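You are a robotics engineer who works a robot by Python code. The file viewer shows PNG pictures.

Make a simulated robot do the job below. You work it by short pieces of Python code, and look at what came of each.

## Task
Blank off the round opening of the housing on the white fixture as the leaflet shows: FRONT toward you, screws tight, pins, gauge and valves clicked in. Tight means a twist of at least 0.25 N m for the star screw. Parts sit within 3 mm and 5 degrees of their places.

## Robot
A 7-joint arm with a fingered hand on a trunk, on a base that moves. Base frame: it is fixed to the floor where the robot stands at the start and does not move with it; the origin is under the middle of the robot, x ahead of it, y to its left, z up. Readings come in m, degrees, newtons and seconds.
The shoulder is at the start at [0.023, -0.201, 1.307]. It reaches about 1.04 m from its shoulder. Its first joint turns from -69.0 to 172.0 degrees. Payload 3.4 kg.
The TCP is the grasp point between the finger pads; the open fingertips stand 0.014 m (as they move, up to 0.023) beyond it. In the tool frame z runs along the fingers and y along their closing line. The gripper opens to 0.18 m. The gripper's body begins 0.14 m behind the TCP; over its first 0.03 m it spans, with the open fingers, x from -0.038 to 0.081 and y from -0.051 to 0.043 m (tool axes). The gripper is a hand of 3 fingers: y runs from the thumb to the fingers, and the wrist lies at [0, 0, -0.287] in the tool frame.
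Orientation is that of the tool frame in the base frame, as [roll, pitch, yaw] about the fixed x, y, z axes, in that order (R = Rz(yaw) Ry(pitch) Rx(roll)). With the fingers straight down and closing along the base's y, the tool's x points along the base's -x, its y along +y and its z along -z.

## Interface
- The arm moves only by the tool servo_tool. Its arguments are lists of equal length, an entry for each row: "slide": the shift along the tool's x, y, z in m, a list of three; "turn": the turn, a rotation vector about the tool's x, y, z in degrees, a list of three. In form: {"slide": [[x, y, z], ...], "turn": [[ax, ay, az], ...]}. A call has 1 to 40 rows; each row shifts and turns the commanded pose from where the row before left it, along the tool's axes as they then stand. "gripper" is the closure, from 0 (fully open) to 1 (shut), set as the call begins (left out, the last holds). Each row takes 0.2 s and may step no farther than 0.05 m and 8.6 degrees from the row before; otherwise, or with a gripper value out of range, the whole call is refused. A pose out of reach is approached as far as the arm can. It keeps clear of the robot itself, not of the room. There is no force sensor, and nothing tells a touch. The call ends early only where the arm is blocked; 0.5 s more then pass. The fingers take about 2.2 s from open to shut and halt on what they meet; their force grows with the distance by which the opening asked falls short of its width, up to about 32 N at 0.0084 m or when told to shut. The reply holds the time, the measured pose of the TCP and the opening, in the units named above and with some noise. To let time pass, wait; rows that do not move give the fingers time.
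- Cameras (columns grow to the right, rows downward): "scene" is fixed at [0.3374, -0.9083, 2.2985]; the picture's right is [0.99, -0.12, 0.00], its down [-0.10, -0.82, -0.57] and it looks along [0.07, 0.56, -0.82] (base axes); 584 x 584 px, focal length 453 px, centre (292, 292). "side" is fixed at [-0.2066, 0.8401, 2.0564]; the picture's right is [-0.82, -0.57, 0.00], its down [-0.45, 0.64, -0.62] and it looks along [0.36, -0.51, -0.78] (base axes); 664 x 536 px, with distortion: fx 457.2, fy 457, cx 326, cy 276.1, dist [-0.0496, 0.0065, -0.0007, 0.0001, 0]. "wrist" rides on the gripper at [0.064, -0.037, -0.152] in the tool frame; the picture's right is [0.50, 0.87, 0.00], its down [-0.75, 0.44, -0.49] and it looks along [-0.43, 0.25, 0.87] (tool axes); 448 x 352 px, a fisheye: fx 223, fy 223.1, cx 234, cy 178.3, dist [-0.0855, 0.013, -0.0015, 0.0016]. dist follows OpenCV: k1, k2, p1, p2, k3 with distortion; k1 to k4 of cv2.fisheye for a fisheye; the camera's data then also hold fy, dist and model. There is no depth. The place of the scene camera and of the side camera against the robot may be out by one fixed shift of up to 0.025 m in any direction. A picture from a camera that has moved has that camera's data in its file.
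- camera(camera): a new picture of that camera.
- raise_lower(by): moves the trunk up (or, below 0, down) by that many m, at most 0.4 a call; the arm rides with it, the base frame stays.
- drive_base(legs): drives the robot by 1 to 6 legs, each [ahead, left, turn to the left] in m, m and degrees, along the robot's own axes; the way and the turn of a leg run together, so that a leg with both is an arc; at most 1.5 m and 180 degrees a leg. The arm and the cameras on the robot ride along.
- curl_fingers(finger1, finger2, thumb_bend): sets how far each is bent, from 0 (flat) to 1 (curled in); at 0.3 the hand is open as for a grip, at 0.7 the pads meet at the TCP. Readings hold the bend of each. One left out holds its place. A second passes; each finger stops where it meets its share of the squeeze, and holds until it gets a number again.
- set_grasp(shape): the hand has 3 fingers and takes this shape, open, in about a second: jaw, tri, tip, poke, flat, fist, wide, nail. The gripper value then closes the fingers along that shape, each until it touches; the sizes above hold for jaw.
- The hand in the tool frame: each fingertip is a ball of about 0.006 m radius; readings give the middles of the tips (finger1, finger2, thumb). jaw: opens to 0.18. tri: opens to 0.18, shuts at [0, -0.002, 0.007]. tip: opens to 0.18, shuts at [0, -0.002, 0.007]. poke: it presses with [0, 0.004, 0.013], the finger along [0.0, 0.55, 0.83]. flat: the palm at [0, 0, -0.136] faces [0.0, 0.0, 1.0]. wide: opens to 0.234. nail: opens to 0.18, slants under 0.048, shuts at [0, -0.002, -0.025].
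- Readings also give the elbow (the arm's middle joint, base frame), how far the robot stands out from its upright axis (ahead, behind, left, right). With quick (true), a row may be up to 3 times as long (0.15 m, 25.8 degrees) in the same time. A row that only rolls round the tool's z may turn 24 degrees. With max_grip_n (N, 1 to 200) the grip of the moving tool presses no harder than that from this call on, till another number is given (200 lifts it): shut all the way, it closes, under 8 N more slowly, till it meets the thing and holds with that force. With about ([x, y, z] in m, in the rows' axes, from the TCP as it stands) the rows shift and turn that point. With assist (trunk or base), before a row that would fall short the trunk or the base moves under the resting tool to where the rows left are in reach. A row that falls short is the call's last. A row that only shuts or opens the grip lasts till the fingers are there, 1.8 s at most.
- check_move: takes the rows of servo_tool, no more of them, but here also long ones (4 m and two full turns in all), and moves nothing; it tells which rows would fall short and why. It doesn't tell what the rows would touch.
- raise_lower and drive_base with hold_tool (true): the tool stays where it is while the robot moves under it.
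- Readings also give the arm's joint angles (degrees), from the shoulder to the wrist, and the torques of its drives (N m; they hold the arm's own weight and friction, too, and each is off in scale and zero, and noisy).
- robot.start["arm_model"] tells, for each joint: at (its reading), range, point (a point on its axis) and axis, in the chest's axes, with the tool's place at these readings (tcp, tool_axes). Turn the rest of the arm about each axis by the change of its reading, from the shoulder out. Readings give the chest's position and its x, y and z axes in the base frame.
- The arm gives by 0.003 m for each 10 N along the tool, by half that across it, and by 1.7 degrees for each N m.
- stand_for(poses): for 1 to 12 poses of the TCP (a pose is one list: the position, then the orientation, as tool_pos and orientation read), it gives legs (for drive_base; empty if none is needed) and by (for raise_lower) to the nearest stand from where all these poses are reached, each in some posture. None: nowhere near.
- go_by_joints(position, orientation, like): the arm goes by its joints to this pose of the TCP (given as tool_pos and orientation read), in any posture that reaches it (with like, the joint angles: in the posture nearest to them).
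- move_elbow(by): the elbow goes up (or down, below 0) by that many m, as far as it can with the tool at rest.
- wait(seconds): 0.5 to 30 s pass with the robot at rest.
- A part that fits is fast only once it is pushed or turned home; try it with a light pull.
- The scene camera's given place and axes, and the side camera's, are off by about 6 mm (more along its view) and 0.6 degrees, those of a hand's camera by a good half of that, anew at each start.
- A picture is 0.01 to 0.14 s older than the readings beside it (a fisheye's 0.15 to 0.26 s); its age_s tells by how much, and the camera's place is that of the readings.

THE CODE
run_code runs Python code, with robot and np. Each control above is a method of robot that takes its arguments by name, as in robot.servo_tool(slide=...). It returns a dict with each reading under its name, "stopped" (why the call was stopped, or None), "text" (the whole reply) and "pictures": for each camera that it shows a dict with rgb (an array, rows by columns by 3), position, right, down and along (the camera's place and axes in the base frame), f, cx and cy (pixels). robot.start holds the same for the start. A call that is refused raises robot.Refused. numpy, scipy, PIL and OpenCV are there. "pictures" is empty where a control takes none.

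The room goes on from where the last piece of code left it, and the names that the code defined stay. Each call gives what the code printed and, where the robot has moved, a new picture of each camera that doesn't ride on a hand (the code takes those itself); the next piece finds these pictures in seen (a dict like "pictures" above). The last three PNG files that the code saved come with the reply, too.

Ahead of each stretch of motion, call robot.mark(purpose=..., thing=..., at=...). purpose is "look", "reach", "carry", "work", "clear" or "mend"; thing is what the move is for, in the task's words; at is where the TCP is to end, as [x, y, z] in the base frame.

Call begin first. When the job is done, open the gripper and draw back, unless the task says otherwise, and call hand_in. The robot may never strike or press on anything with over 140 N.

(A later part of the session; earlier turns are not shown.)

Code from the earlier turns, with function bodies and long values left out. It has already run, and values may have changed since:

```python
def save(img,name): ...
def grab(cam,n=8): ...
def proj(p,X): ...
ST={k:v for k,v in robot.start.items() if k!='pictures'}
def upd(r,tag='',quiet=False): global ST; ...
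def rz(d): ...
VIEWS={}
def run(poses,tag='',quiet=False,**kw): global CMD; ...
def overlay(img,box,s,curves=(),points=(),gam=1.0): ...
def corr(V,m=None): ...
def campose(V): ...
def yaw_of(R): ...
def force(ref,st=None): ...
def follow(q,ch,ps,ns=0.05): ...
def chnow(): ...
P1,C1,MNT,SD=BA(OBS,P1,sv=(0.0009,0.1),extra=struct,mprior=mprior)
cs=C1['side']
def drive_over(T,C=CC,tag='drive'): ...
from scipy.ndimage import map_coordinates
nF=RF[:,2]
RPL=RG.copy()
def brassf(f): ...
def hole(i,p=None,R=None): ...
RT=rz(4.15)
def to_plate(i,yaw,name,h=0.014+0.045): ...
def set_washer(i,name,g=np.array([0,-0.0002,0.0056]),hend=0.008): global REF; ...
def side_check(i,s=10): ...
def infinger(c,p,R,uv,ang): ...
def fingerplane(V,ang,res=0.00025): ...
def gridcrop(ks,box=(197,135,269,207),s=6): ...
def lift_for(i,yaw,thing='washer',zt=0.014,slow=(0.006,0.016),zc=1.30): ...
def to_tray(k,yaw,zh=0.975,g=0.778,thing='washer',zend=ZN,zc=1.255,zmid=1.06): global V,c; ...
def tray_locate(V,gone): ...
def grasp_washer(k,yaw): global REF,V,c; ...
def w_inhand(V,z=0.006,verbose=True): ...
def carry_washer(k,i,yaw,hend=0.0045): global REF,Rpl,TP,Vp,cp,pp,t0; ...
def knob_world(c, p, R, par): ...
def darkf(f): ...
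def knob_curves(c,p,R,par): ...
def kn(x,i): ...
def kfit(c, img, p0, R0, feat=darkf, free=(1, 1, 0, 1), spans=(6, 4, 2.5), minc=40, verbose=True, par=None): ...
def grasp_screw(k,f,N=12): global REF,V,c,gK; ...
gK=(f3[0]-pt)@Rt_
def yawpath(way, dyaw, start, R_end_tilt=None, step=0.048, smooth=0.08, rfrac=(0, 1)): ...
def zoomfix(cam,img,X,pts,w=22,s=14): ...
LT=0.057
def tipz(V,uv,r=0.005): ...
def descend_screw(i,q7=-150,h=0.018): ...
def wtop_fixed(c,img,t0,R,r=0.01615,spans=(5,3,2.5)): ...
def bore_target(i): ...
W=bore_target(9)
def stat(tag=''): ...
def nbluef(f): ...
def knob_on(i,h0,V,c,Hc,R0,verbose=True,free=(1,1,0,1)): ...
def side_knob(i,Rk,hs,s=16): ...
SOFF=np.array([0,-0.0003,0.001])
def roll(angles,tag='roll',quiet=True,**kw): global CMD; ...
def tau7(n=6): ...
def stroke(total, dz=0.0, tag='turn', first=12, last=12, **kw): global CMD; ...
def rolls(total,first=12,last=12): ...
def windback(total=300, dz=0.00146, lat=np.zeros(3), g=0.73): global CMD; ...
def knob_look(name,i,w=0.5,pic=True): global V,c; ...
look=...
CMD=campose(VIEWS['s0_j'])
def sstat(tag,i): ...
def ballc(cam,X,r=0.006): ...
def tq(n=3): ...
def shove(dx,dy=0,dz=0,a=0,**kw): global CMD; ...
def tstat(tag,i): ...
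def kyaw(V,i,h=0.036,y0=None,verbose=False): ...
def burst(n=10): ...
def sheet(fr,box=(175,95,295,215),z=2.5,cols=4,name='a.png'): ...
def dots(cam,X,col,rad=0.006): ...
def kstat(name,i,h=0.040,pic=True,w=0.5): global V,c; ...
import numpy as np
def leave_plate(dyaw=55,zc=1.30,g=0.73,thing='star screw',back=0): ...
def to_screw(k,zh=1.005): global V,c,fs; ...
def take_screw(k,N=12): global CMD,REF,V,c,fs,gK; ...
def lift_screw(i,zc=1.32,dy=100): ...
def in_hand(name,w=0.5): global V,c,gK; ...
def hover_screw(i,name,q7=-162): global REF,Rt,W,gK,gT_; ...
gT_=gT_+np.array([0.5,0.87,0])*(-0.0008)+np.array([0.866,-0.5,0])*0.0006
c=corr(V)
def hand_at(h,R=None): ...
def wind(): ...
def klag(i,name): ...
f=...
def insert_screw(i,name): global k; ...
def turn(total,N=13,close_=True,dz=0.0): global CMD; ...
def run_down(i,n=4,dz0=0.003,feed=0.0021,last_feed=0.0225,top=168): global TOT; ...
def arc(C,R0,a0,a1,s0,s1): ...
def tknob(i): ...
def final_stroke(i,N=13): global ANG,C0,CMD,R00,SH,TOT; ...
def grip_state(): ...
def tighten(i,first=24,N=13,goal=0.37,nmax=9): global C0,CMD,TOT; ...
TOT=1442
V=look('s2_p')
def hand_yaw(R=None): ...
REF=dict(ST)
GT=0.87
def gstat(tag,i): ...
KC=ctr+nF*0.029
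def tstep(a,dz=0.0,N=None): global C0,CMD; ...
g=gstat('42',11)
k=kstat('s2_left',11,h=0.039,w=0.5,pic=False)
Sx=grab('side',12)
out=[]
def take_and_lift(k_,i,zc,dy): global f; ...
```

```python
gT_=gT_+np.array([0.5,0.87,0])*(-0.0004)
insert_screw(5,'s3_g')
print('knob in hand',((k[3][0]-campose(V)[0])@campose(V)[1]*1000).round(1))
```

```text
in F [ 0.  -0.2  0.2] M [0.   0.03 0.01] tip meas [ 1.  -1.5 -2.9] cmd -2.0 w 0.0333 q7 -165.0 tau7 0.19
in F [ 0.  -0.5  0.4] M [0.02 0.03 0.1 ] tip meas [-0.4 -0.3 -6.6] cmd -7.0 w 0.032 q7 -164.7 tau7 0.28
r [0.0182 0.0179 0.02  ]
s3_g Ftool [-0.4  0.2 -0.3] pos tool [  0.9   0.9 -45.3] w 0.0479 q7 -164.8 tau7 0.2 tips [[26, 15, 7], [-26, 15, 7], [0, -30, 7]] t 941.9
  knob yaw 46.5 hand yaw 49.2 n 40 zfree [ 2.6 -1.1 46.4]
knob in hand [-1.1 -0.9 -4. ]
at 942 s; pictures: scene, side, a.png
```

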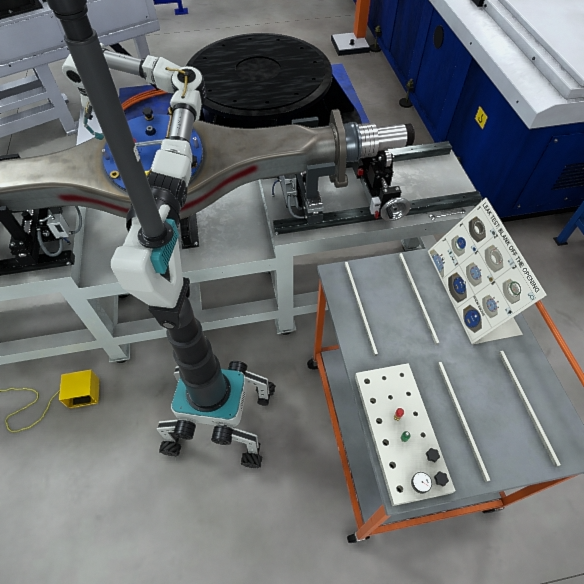

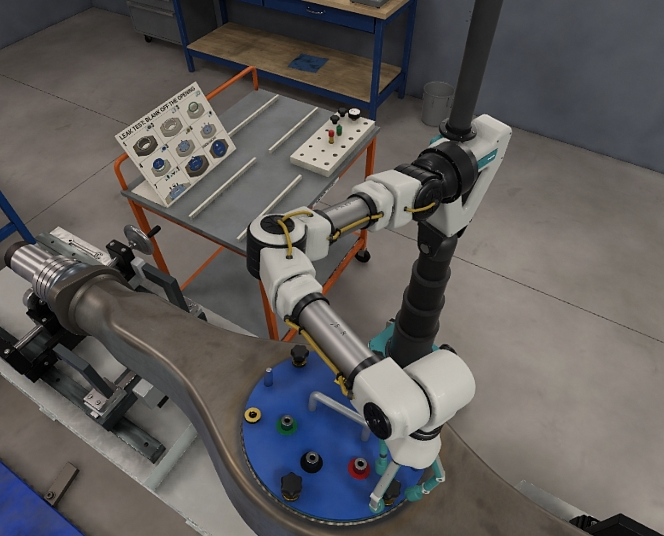

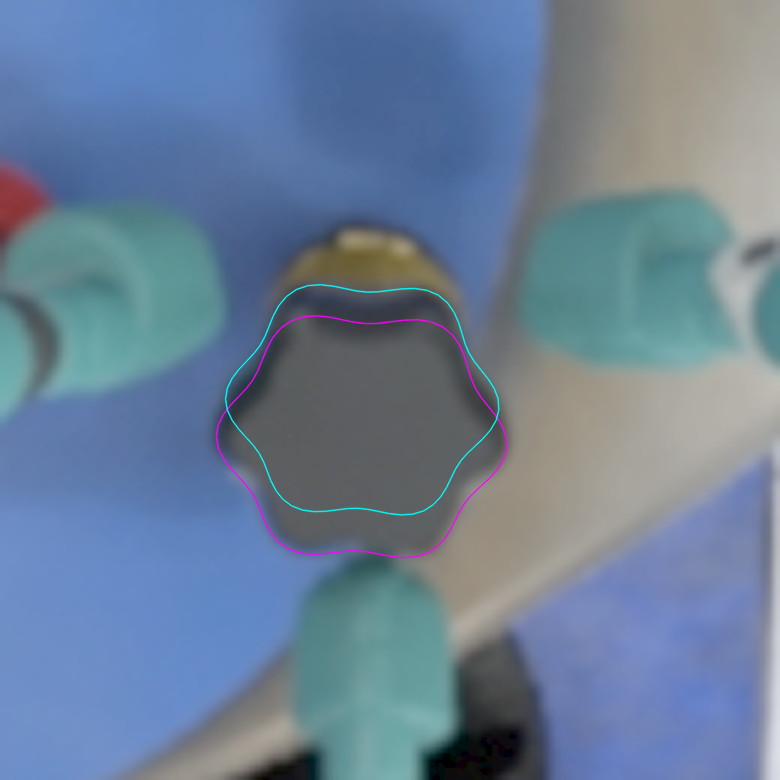

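```python
def turn(total,N=13,d=None):
    global CMD
    rr=rolls(total); sl=[[0,0,0]]*(len(rr)+1); tu=[[0,0,0]]+[[0,0,a] for a in rr]
    if d is not None: sl=[list(map(float,d))]+sl; tu=[[0,0,0]]+tu
    r=upd(robot.servo_tool(slide=sl,turn=tu,gripper=GT,max_grip_n=N),'turn',True)
    CMD=(CMD[0]+(CMD[1]@d if d is not None else 0),CMD[1]@rz(total))
    if r['stopped']: print('STOPPED',r['stopped'])
def run_down(i,d0=None,n=4,feed=0.0021,top=166,j0=0):
    global TOT,KC
    if j0==0: TOT=0
    for j in range(j0,n):
        a=300.0 if j else top-ST['joint angles'][6]
        turn(a,N=13,d=None if j else d0); TOT+=a; KC=CMD[0].copy()
        p=np.array(ST['tool_pos']); tp=np.array(ST['fingertips']); r=np.hypot(tp[:,0],tp[:,1]); dh=(p-CMD[0])@nF
        print('turn %d'%TOT,'over cmd %.1f'%(dh*1e3),'Fz %.1f'%(force(REF)[:3]@nF),'r',(r*1e3).round(1),'w',ST['grip_width'],'q7',ST['joint angles'][6],'t7',ST['joint torques'][6])
        if r.mean()<0.0158 or ST['joint torques'][6]>0.42 or ST['stopped'] or abs(dh)>0.009: print('CHECK'); return False
        windback(300,dz=feed)
    return True
ok=run_down(5,d0=np.array([-0.0006,-0.001,0.0]))
k=kstat('s3_j',5,h=0.0405); print('cmd h',(CMD[0]-W)@nF)
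```

```text
turn 330 over cmd 11.6 Fz 20.6 r [19.8 22.1 18.3] w 0.0259 q7 165.2 t7 0.25
CHECK
s3_j Ftool [ -0.5  -0.3 -20.3] pos tool [  0.9  -0.6 -58.1] w 0.0259 q7 165.3 tau7 0.21 tips [[17, 8, 7], [-18, 11, 7], [0, -18, 8]] t 946.6
  knob yaw 37.5 hand yaw 18.1 n 33 zfree [ 2.8  1.1 43.4]
cmd h 0.03699999999999995
at 947 s; pictures: scene, side, a.png
```

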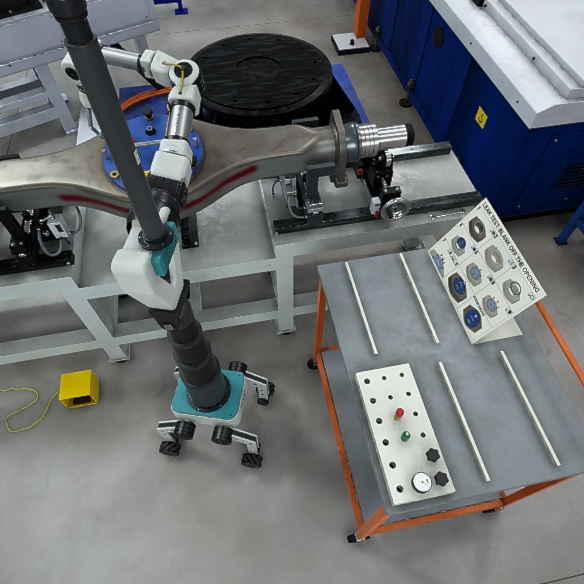

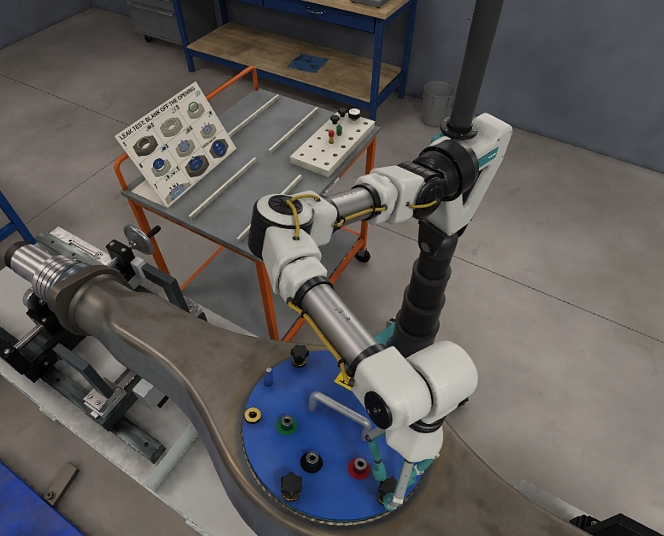

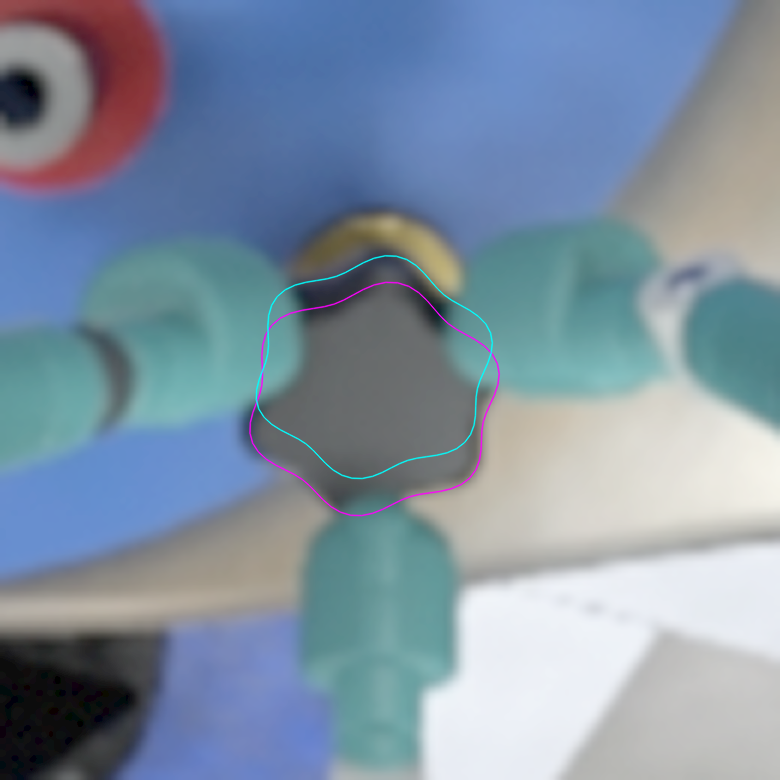

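```python
windback(319,dz=0.001)
k=kstat('s3_k',5,h=0.047)
def kheight(V,i,h0):
    # height of the knob's top over the washer's top, from the washer crescent beside it
    c=corr(V); k=kyaw(V,i,h=h0); p,R=campose(V); Fb=brassf(V['f32']); u=np.array([0.866,-0.5,0]); out=[]
    for a in np.radians([-24,-16,-8,0,8,16,24]):
        dirn=R@rz(np.degrees(a))@u; hs=np.arange(0.020,0.056,0.0002)
        X=k[3][0]+dirn*0.01615-np.outer(hs,nF); uv=proj(c,X); pr=map_coordinates(Fb,[uv[:,1],uv[:,0]],order=1)
        k_=np.argmax(pr); m=(pr[k_]+pr[-1])/2; j=np.where(pr[k_:]<m)[0]
        if len(j): out.append(hs[k_+j[0]])
    return (np.array(out)*1000).round(1),round(float(np.median(out))*1000,1)
for n,i,h in [('s1_g',3,.049),('s2_g',11,.049),('s3_g',5,.049),('s1_i',3,.045),('s1_j',3,.041),('s2_j',11,.041),('s1_l',3,.0395),('s2_m',11,.0395),('s2_q',11,.0395),('s0_w',9,.0395),('s3_k',5,.047)]:
    print(n,kheight(VIEWS[n],i,h))
```

```text
s3_k Ftool [-0.4  0.2 -0.6] pos tool [ -1.1   0.8 -45. ] w 0.0484 q7 -153.3 tau7 0.23 tips [[26, 16, 8], [-27, 15, 7], [0, -31, 7]] t 951.3
  knob yaw 39.2 hand yaw 37.5 n 38 zfree [ 0.3 -2.8 46.8]
s1_g (array([45.2, 45. , 45. , 45.2, 45.4, 46. , 44.4]), 45.2)
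s2_g (array([39.8, 40.4, 40.2, 40. , 40.4, 41.2, 40.8]), 40.4)
s3_g (array([40.8, 43. , 45. , 44.4, 43.8, 43.4, 44.2]), 43.8)
s1_i (array([42.4, 42.4, 41.6, 41.2, 41.4, 41.4, 39.8]), 41.4)
s1_j (array([38.6, 37.2, 36.4, 36.8, 37. , 37.4, 37.8]), 37.2)
s2_j (array([39.2, 38.2, 37.8, 38.2, 38. , 39. , 40. ]), 38.2)
s1_l (array([30. , 29.8, 30.8, 31.4, 32.4, 33.2, 33.6]), 31.4)
s2_m (array([40.6, 39.8, 38.8, 38.4, 38.6, 38.6, 38.2]), 38.6)
s2_q (array([34. , 34.2, 33.8, 33.2, 32.8, 32.8, 33.4]), 33.4)
s0_w (array([33.6, 32.2, 32. , 32.2, 32.4, 33.4, 35. ]), 32.4)
s3_k (array([42.4, 42.6, 42.4, 42.6, 43.2, 43.4, 42.6]), 42.6)
at 951 s; pictures: scene, side, a.png
```

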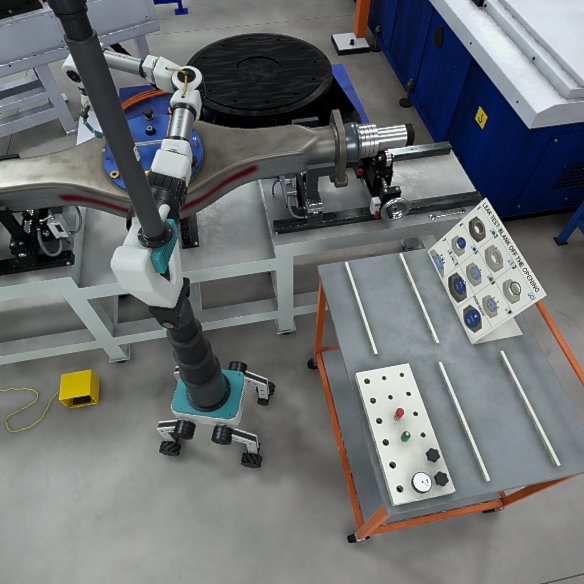

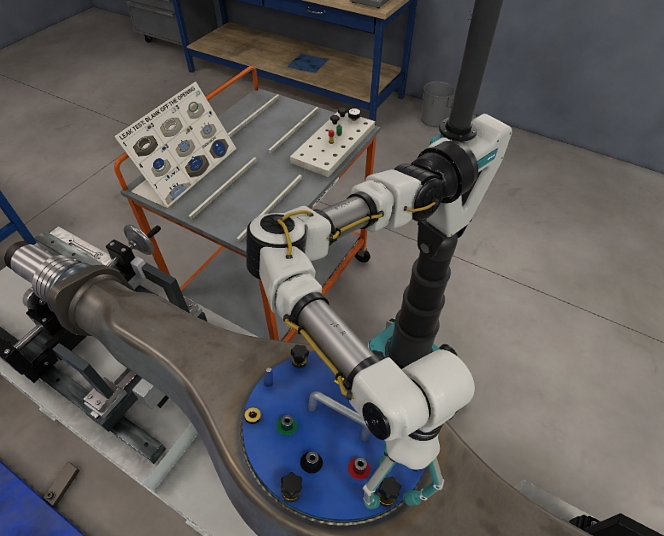

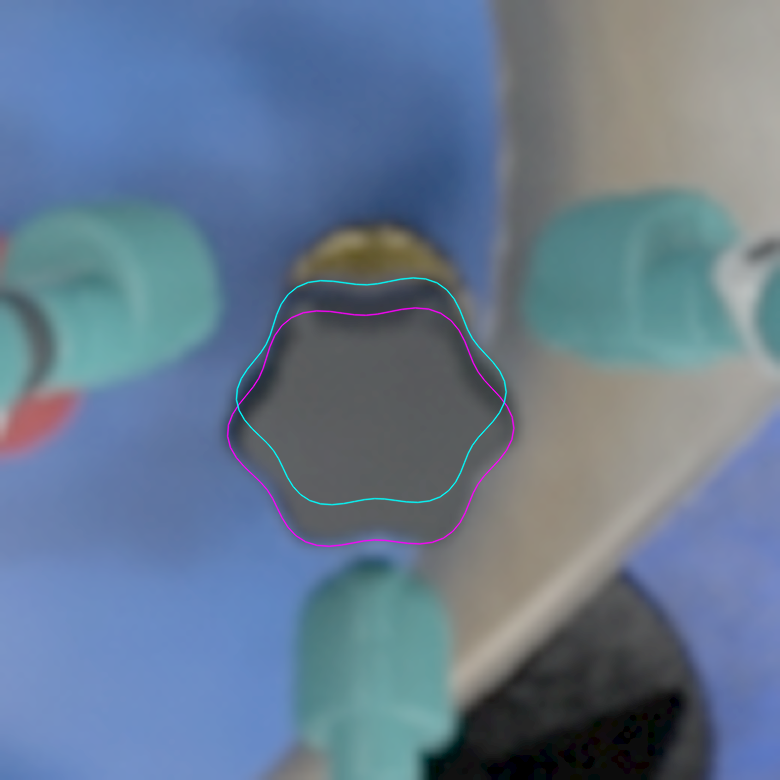

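```python
def spin(total,g=0.822,d=None):
    global CMD
    rr=rolls(total); sl=[[0,0,0]]*(len(rr)+1); tu=[[0,0,0]]+[[0,0,a] for a in rr]
    if d is not None: sl=[list(map(float,d))]+sl; tu=[[0,0,0]]+tu
    r=upd(robot.servo_tool(slide=sl,turn=tu,gripper=g,max_grip_n=6),'spin',True)
    CMD=(CMD[0]+(CMD[1]@d if d is not None else 0),CMD[1]@rz(total))
    if r['stopped']: print('STOPPED',r['stopped'])
    p=np.array(ST['tool_pos']); tp=np.array(ST['fingertips']); r=np.hypot(tp[:,0],tp[:,1]); dh=(p-CMD[0])@nF
    print('spin','over cmd %.1f'%(dh*1e3),'F',(CMD[1].T@force(REF)[:3]).round(1),'r',(r*1e3).round(1),'ang',np.degrees(np.arctan2(tp[:,1],tp[:,0])).round(0),'w',ST['grip_width'],'q7',ST['joint angles'][6],'t7',ST['joint torques'][6]); return dh
spin(319); TOT=190+319
k=kstat('s3_l',5,h=0.0455)
```

```text
spin over cmd 1.2 F [-0.6 -0.1 -4.8] r [21.6 22.2 22.2] ang [ 30. 149. -90.] w 0.0317 q7 165.7 t7 0.21
s3_l Ftool [-1.1 -0.1 -3.2] pos tool [ -0.9  -0.7 -46.3] w 0.0321 q7 165.8 tau7 0.19 tips [[21, 10, 7], [-20, 12, 7], [0, -23, 8]] t 956.2
  knob yaw 24.7 hand yaw 18.5 n 45 zfree [ 0.5 -0.4 45.5]
at 956 s; pictures: scene, side, a.png
```

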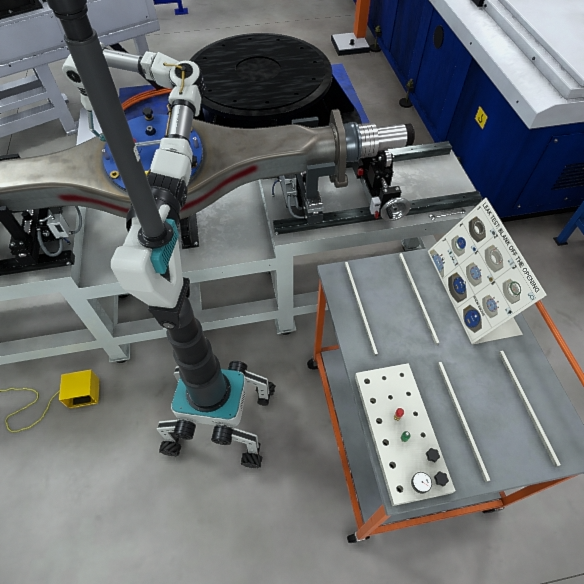

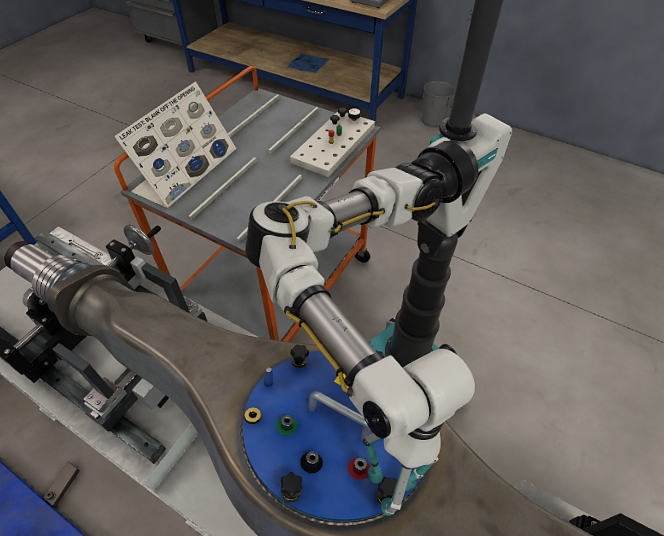

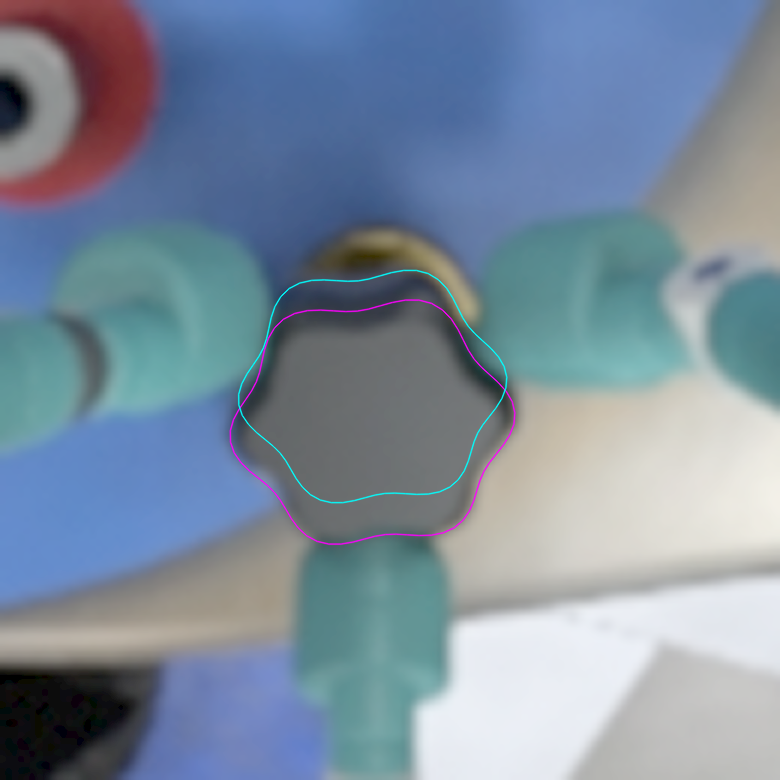

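```python
for j in range(2):
    windback(300,dz=0.0024,g=0.745); dh=spin(300); TOT+=300
    k=kstat('s3_m%d'%j,5,h=0.049-TOT/360*0.0025,w=0.5 if j else 0)
    if abs(dh)>0.006: break
print(TOT,(CMD[0]-W)@nF)
```

```text
spin over cmd 0.1 F [-0.9 -0.4 -3.1] r [20.3 22.1 19.6] ang [ 30. 150. -88.] w 0.0311 q7 166.1 t7 0.23
s3_m0 Ftool [-0.9 -0.4 -3.1] pos tool [  0.5   0.  -43.1] w 0.0311 q7 166.1 tau7 0.23 tips [[18, 10, 7], [-19, 11, 7], [1, -20, 6]] t 965.7
  knob yaw 31.9 hand yaw 18.3 n 38 zfree [ 1.2 -1.4 43.6]
spin over cmd 0.9 F [-0.2  1.  -6.5] r [19.6 20.6 20.3] ang [ 28. 147. -90.] w 0.0303 q7 165.7 t7 0.28
s3_m1 Ftool [ 0.  -0.1 -1. ] pos tool [ -0.2  -0.4 -40. ] w 0.0318 q7 165.7 tau7 0.17 tips [[17, 10, 7], [-18, 11, 7], [0, -21, 8]] t 974.7
  knob yaw 24.9 hand yaw 18.3 n 39 zfree [ 0.5 -1.3 43.3]
1109 0.031199999999999825
at 975 s; pictures: scene, side, a.png
```

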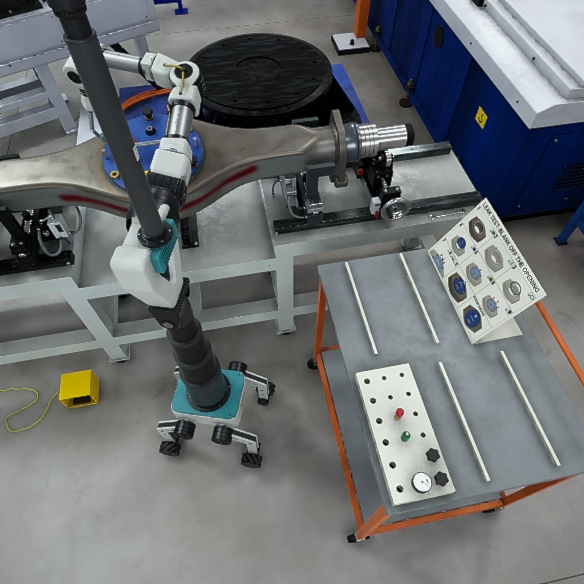

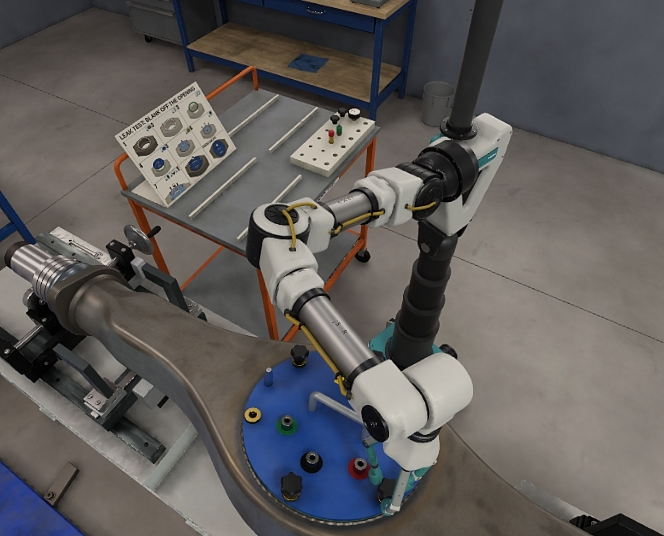

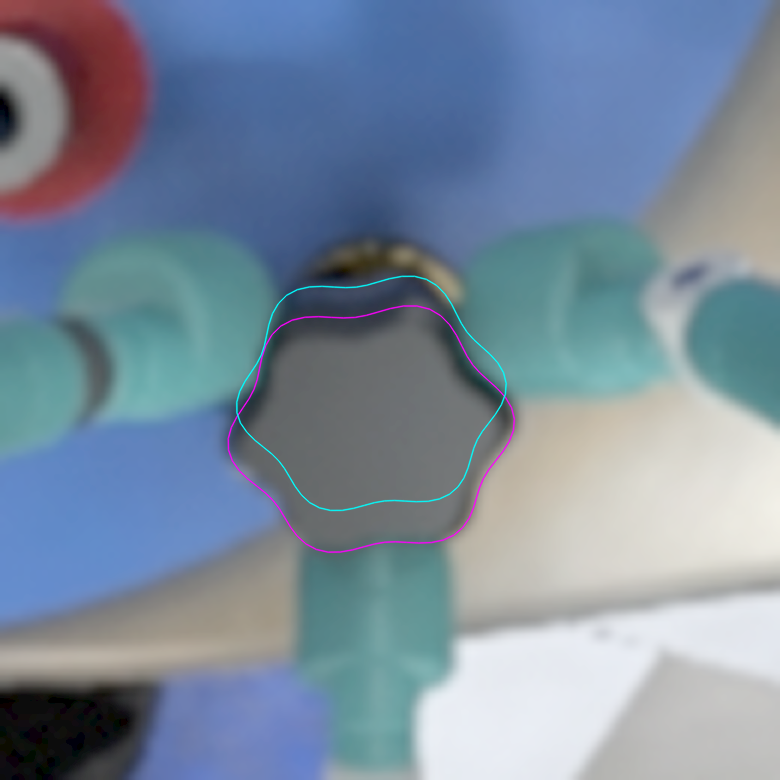

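```python
windback(300,dz=0.002,g=0.745); dh=spin(300); TOT+=300
k=kstat('s3_n',5,h=0.040)
for n,h in (('s3_l',.0455),('s3_m1',.042),('s3_n',.040)): print(n,kheight(VIEWS[n],5,h))
```

```text
spin over cmd 1.6 F [-0.8 -0.4 -3.2] r [22.4 22.8 22.6] ang [ 29. 150. -90.] w 0.0331 q7 165.8 t7 0.26
s3_n Ftool [-1.2  0.2 -8.2] pos tool [ -1.    0.4 -42.5] w 0.0323 q7 165.7 tau7 0.21 tips [[18, 11, 7], [-18, 11, 7], [0, -21, 7]] t 984.2
  knob yaw 23.3 hand yaw 18.0 n 36 zfree [-0.9 -1.7 41.4]
s3_l (array([36.8, 38.6, 39.6, 39.6, 40. , 40.2, 40. ]), 39.6)
s3_m1 (array([35.2, 35. , 35.2, 35.8, 35.4, 35.6, 36.8]), 35.4)
s3_n (array([34. , 33.8, 34.2, 34.6, 34.8, 35.8, 36. ]), 34.6)
at 985 s; pictures: scene, side, a.png
```

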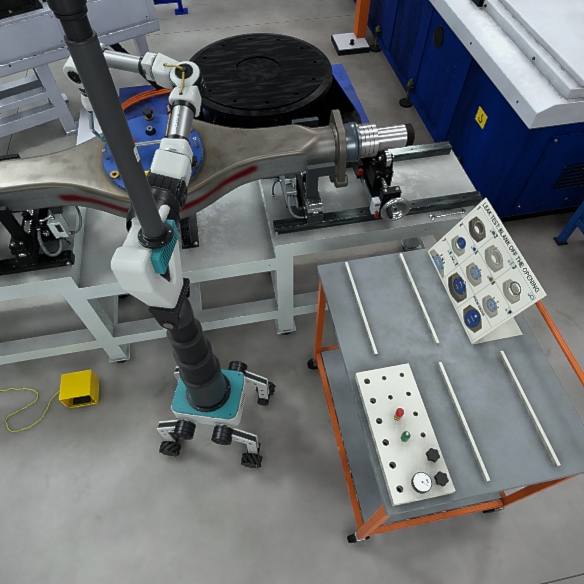

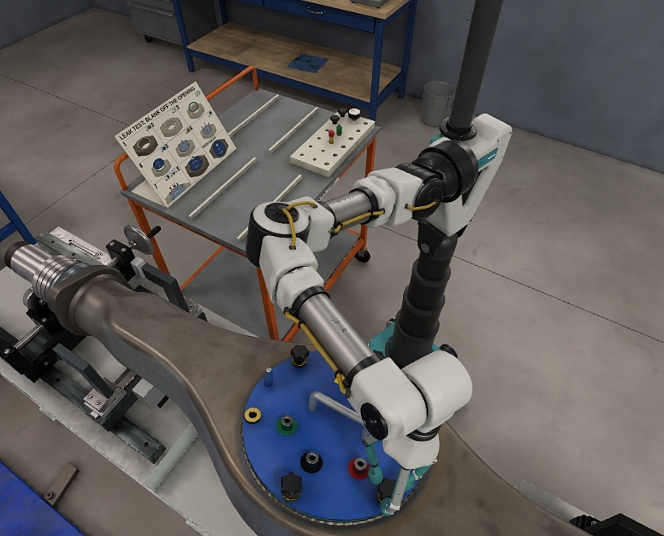

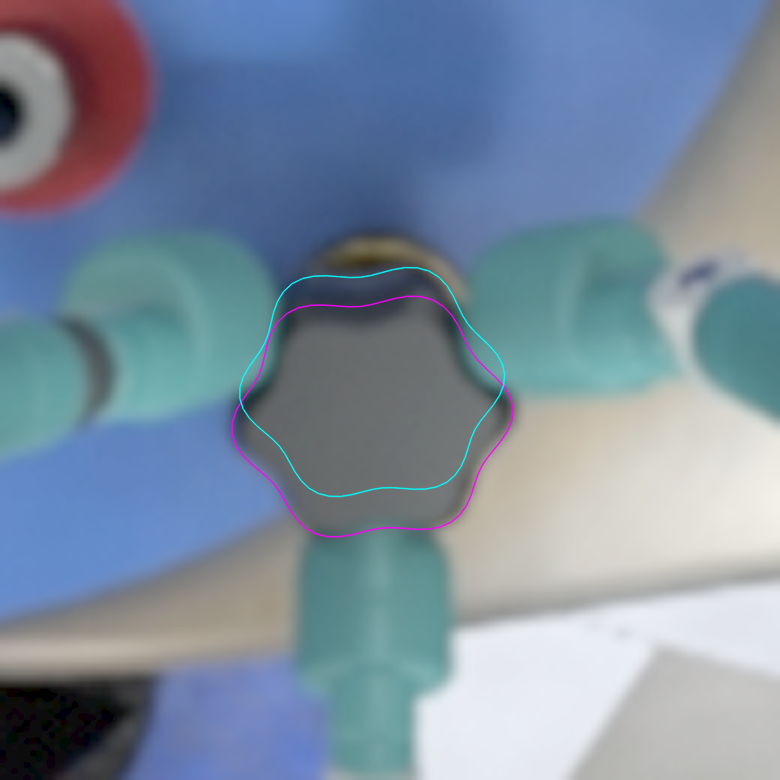

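```python
def final(i,goal=0.38):
    global CMD,KC,g
    KC=CMD[0].copy(); p,R=CMD; p1=p+R[:,1]*0.0005
    run([(p1,R)]*4,'close',quiet=True,gripper=GT,max_grip_n=7); g=gstat('closed',i); tot=0; down=0; N=11; tw=0
    while g[0] and tw<goal:
        h=g[2]; dz=0.004 if (h>0.032 and down<0.003) else (0.002 if (h>0.031 and down<0.0055) else 0)
        if h<0.0225: dz=-0.002
        a=12 if tot==0 else (44 if (tw<0.07 and g[3][0]<0.003) else (20 if tw<0.2 else 12))
        a=min(a,167-ST['joint angles'][6])
        if a<5: print('end of range'); return False
        if dz: a=min(a,17); tstep(a,dz,N)
        else: roll([a/2,a/2] if a>12 else [a],**({} if N is None else dict(gripper=GT,max_grip_n=N)))
        N=13 if N==11 else None; down+=dz; tot+=a; g=gstat('%d'%tot,i); tw=g[1]
    return bool(g[0])
windback(305,dz=(CMD[0]-W)@nF-0.0245,g=0.73); REF=dict(ST)
ok=final(5); print(ok)
k=kstat('s3_o',5,h=0.0392); g=gstat('now',5)
```

```text
closed h 35.2 knob xy [-0.   1.4] r [17.6 20.1 18.8] lag [-3.  4.  0.] F [ 0.3  0.9 16.1] w 0.0315 q7 -139.5 t7 0.15 twist -0.10
12 h 32.2 knob xy [2.7 0.2] r [16.9 21.  17.8] lag [ 3.  2. -9.] F [ 2.   1.  17.8] w 0.031 q7 -128.1 t7 0.27 twist 0.01
29 h 30.8 knob xy [ 4.1 -0.2] r [17.6 20.7 18.2] lag [ -4.  -3. -13.] F [ 4.8  1.  18. ] w 0.0311 q7 -111.1 t7 0.36 twist 0.10
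49 h 29.0 knob xy [4.5 0.5] r [17.9 19.7 18.6] lag [-18.  -9. -15.] F [ 9.6  1.1 17.1] w 0.031 q7 -91.2 t7 0.4 twist 0.14
69 h 27.2 knob xy [ 7.8 -0.5] r [18.7 21.9 17. ] lag [-24. -12. -29.] F [13.9  1.2 12.8] w 0.0293 q7 -71.4 t7 0.55 twist 0.28
81 h 26.9 knob xy [8.4 1. ] r [17.7 20.9 16.8] lag [-36. -17. -28.] F [17.7  0.6 12.6] w 0.0278 q7 -59.6 t7 0.55 twist 0.31
93 h 24.7 knob xy [8.3 2. ] r [19.5 20.  17.6] lag [-46. -24. -26.] F [18.5  0.4 10.2] w 0.0273 q7 -47.5 t7 0.63 twist 0.41
True
s3_o Ftool [-17.8  -0.5 -10.4] pos tool [ -7.4  -2.1 -34.1] w 0.0272 q7 -47.5 tau7 0.6 tips [[27, -3, 6], [-4, 16, 4], [1, -14, 5]] t 999.6
  knob yaw 31.5 hand yaw 51.1 n 26 zfree [ 2.2  0.2 42.9]
now h 24.6 knob xy [7.9 1.7] r [19.6 19.1 17.2] lag [-44. -20. -25.] F [17.8  0.5 10.4] w 0.0272 q7 -47.5 t7 0.6 twist 0.37
at 1000 s; pictures: scene, side, a.png
```

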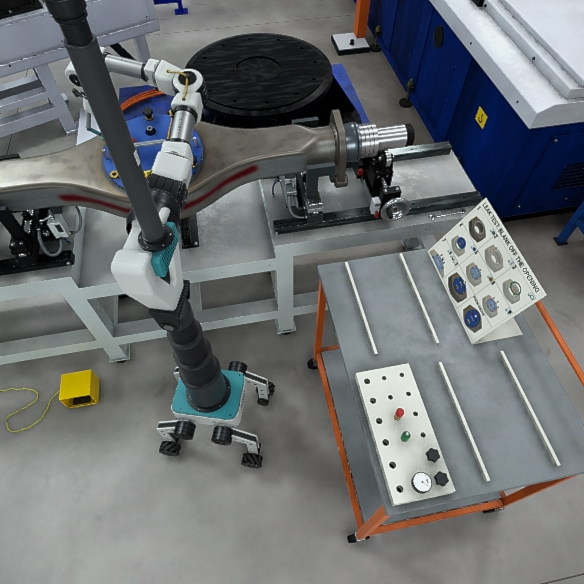

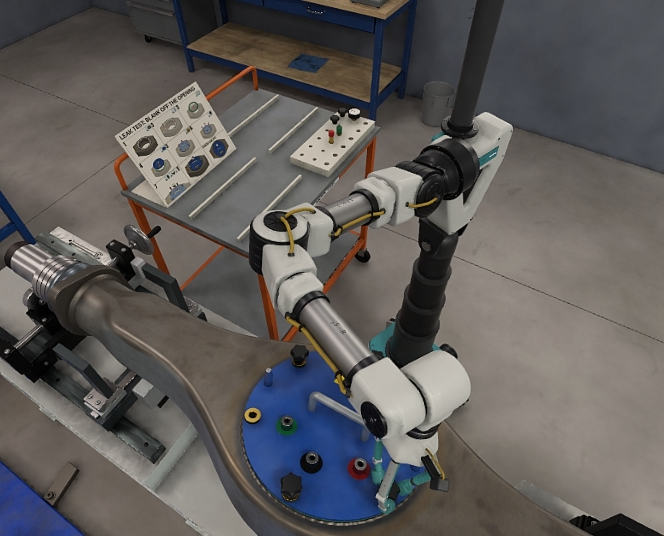

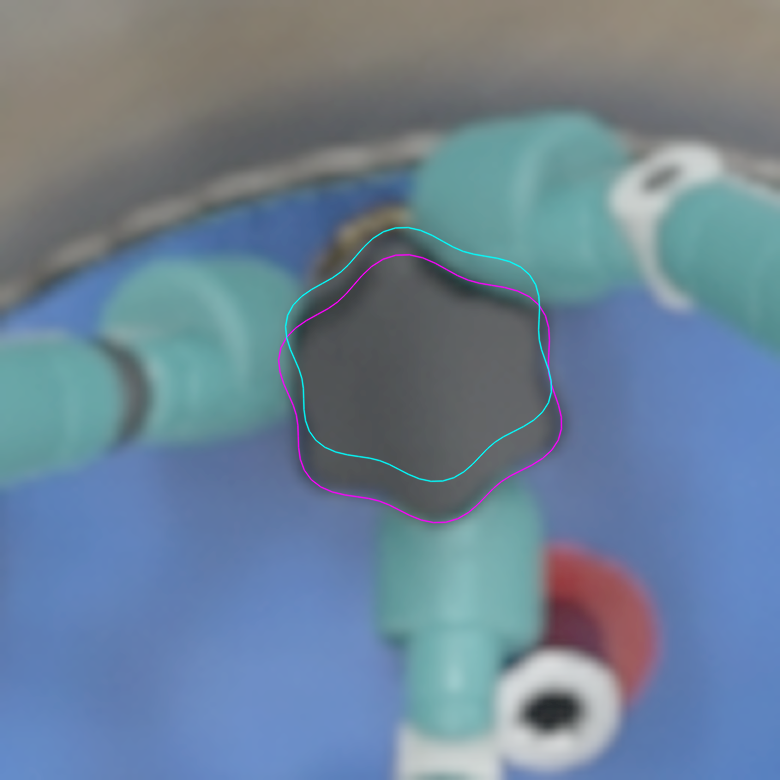

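```python
def to_screw(k,yaw=274.15,zh=1.005):
    global V,c,fs
    T=P1[k]; robot.mark(purpose='reach',thing='star screw',at=[float(T[0]),float(T[1]),0.961])
    drive_over(T)
    dy=(yaw-yaw_of(CMD[1])+180)%360-180
    ps=yawpath([[T[0],T[1],1.08],[T[0],T[1],zh]],dy,CMD,None,smooth=0.05,rfrac=(0,0.9))
    q=follow(np.array(ST['joint angles']),chnow(),ps); print('dy',round(dy,1),'q',q[0].round(0),'margin',round(q[1],1))
    run(ps,'down',quiet=True)
    V=look(k+'_a'); c=corr(V)
    fs=kfit(c,V['f32'],T,RT,spans=(8,6,4,2.5)); print('hand',CMD[0].round(4),ST['joint angles'],'elbow',ST['elbow'])
    save(overlay(V['rgb'],(130,30,340,240),4,fs[2],gam=0.7),'a.png')
leave_plate(dyaw=8,zc=1.31,back=8); print(ST['tool_pos'],ST['joint angles'],ST['grip_width'])
k=kstat('s3_left',5,h=0.039,w=0.5,pic=False)
to_screw('s4',334.15)
```

```text
[-0.1503, 0.5933, 1.3098] [10.3, 108.7, -1.3, 76.9, -74.0, 102.9, -61.1] 0.0499
s3_left Ftool [ 0.1  0.6 -0.1] pos tool [ -52.7   -1.7 -122.2] w 0.0499 q7 -61.1 tau7 0.22 tips [[27, 15, 8], [-26, 16, 8], [0, -30, 7]] t 1002.6
  knob yaw 29.6 hand yaw 59.5 n 62 zfree [ 1.7  0.3 40.6]
[drive] t=1008.8 stop=None pos=[0.7573, -0.6251, 1.3107] ori=[-179.9, 0.1, -19.5] w=0.0499 base=[0.1727, -0.1961, 22.9]
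    q=[10.1, 108.8, -1.2, 76.9, -73.9, 102.9, -61.0] tau=[7.35, 19.26, 6.87, -1.65, 0.37, 0.14, 0.16] chestz=1.3853
    tips=[[0.0271, 0.0151, 0.0075], [-0.0265, 0.0159, 0.0075], [-0.0003, -0.0298, 0.0074]] bend=[0.59, 0.59, 0.59]
dy -6.4 q [-25.  96.   3.  80. -80.  69. -52.] margin 16.2
knob [ 0.7806 -0.6057  0.9609] d [ 0.53  0.17 -0.  ] yaw -0.1 n 72 med px 0.21
hand [ 0.7792 -0.6066  1.0037] [8.5, 89.4, -21.6, 81.5, -88.9, 76.9, -50.1] elbow [0.4467, -0.7176, 1.3749]
at 1012 s; pictures: scene, side, a.png
```

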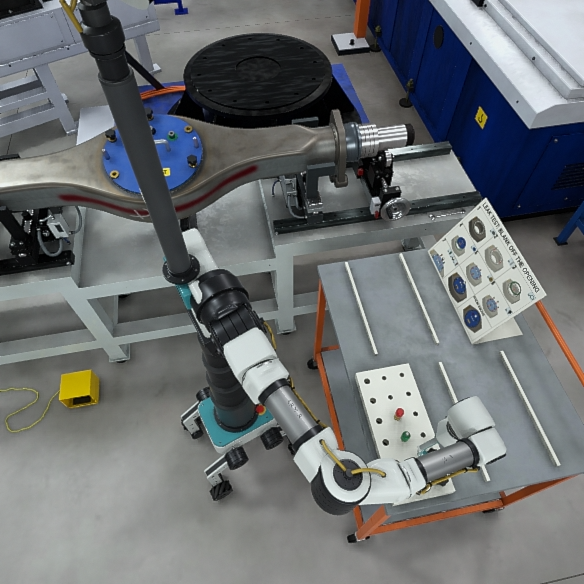

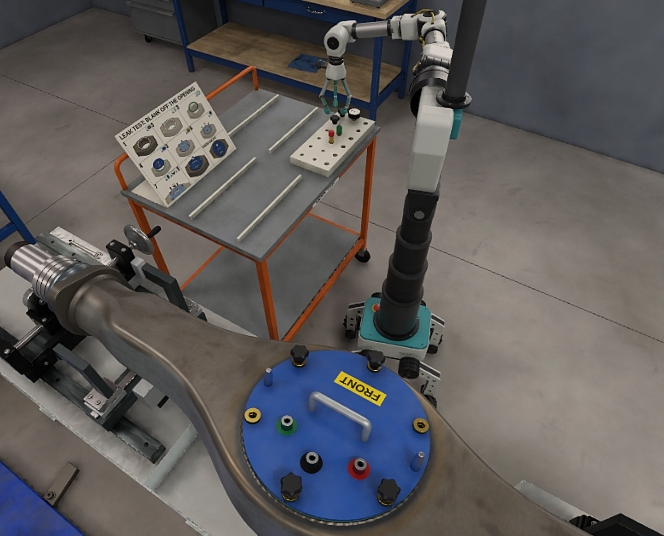

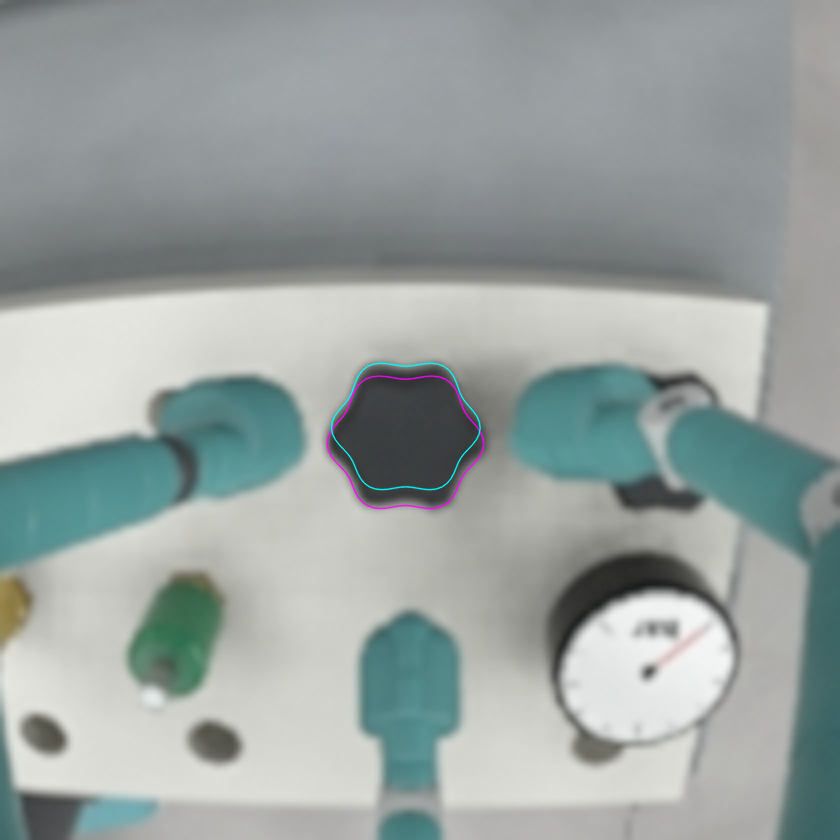

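```python
take_and_lift('s4',1,1.33,72)
```

```text
knob [ 0.7808 -0.606   0.9609] d [ 0.17 -0.35 -0.  ] yaw 0.2 n 72 med px 0.22
offset [0.4 0.5 0.7]
0.0322 [0.022  0.0218 0.0211] [ 0.6  -0.03 -1.21 -0.    0.02 -0.02]
0.0325 [[0.0191, 0.011, 0.0064], [-0.0192, 0.0103, 0.0072], [0.0007, -0.0211, 0.0067]] [ 0.26 -0.01 -0.88 -0.02  0.01  0.01]
knob [ 0.7801 -0.6046  0.9609] d [-0.56  1.46 -0.  ] yaw -0.1 n 42 med px 0.27
knob top in hand [-0.3  0.6 -0.7]
13 [0.7646, -0.6197, 1.3315] [5.5, 110.9, 3.2, 74.4, -72.2, 103.5, -127.1] 0.0327 [0.022  0.0212 0.0206] [0.4238, -0.7004, 1.532]
knob in hand [-0.7  1.4 -0. ]
at 1020 s; pictures: scene, side, b.png, a.png
```

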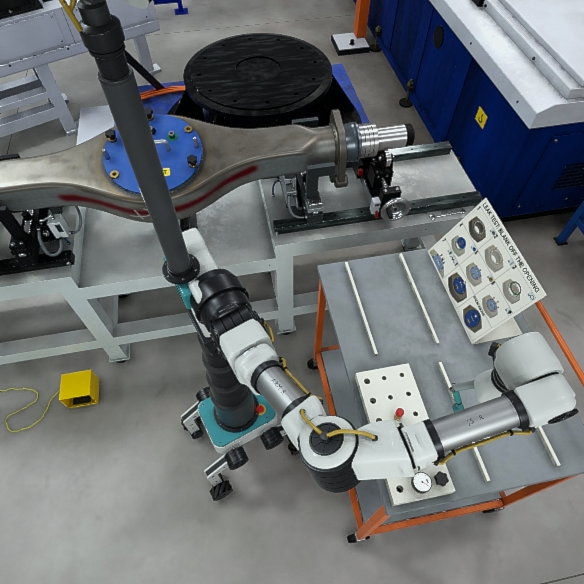

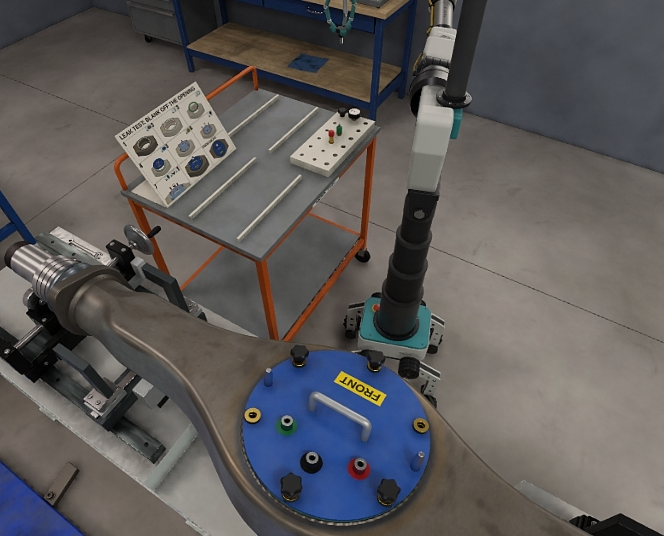

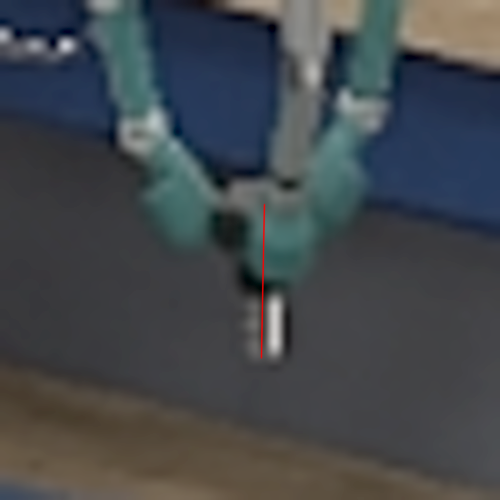

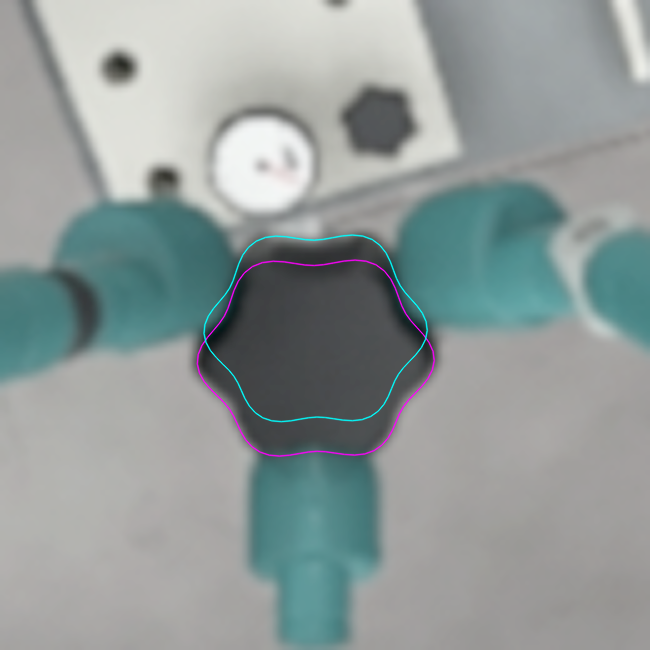

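```python
hover_screw(1,'s4_e',q7=-168)
```

```text
[drive] t=1025.6 stop=None pos=[0.1503, 0.6098, 1.3303] ori=[-179.9, 0.1, 164.4] w=0.0315 base=[0.0582, -0.112, 141.0]
    q=[5.8, 110.7, 3.0, 74.5, -72.3, 103.5, -127.1] tau=[7.37, 19.41, 7.31, -1.28, 0.56, -0.03, 0.24] chestz=1.3874
    tips=[[0.0193, 0.0104, 0.0067], [-0.0186, 0.0111, 0.006], [0.0002, -0.0207, 0.0065]] bend=[0.64, 0.64, 0.63]
7 q [   9.  112.   -9.   85.  -76.   82. -168.] margin 4.0
[10.3, 103.8, 0.5, 86.3, -86.1, 91.9, -164.6] [0.3913, 0.3636, 1.4825]
fit [-0.0253  0.5694  1.169 ] [  0.08 -12.58  94.25] par [0.187  0.0082 0.004 ] n [48] med px 0.18 sd [0.23 0.36 0.34] [0.12 0.09 0.11] [0. 0. 0.]
d plate [ 0.5  2.  -0.2] [0.04 0.06 0.07]
washer d [-1.39  0.6 ] n 29
dz fit -0.8
knob in hand [-0.6  1.3 -0. ]
W-hole [ 1.1 -0.1  8.2] tip now [-0.3  1.8 16.7] tilt err [0.19 0.18 0.  ]
at 1029 s; pictures: scene, side, a.png
```

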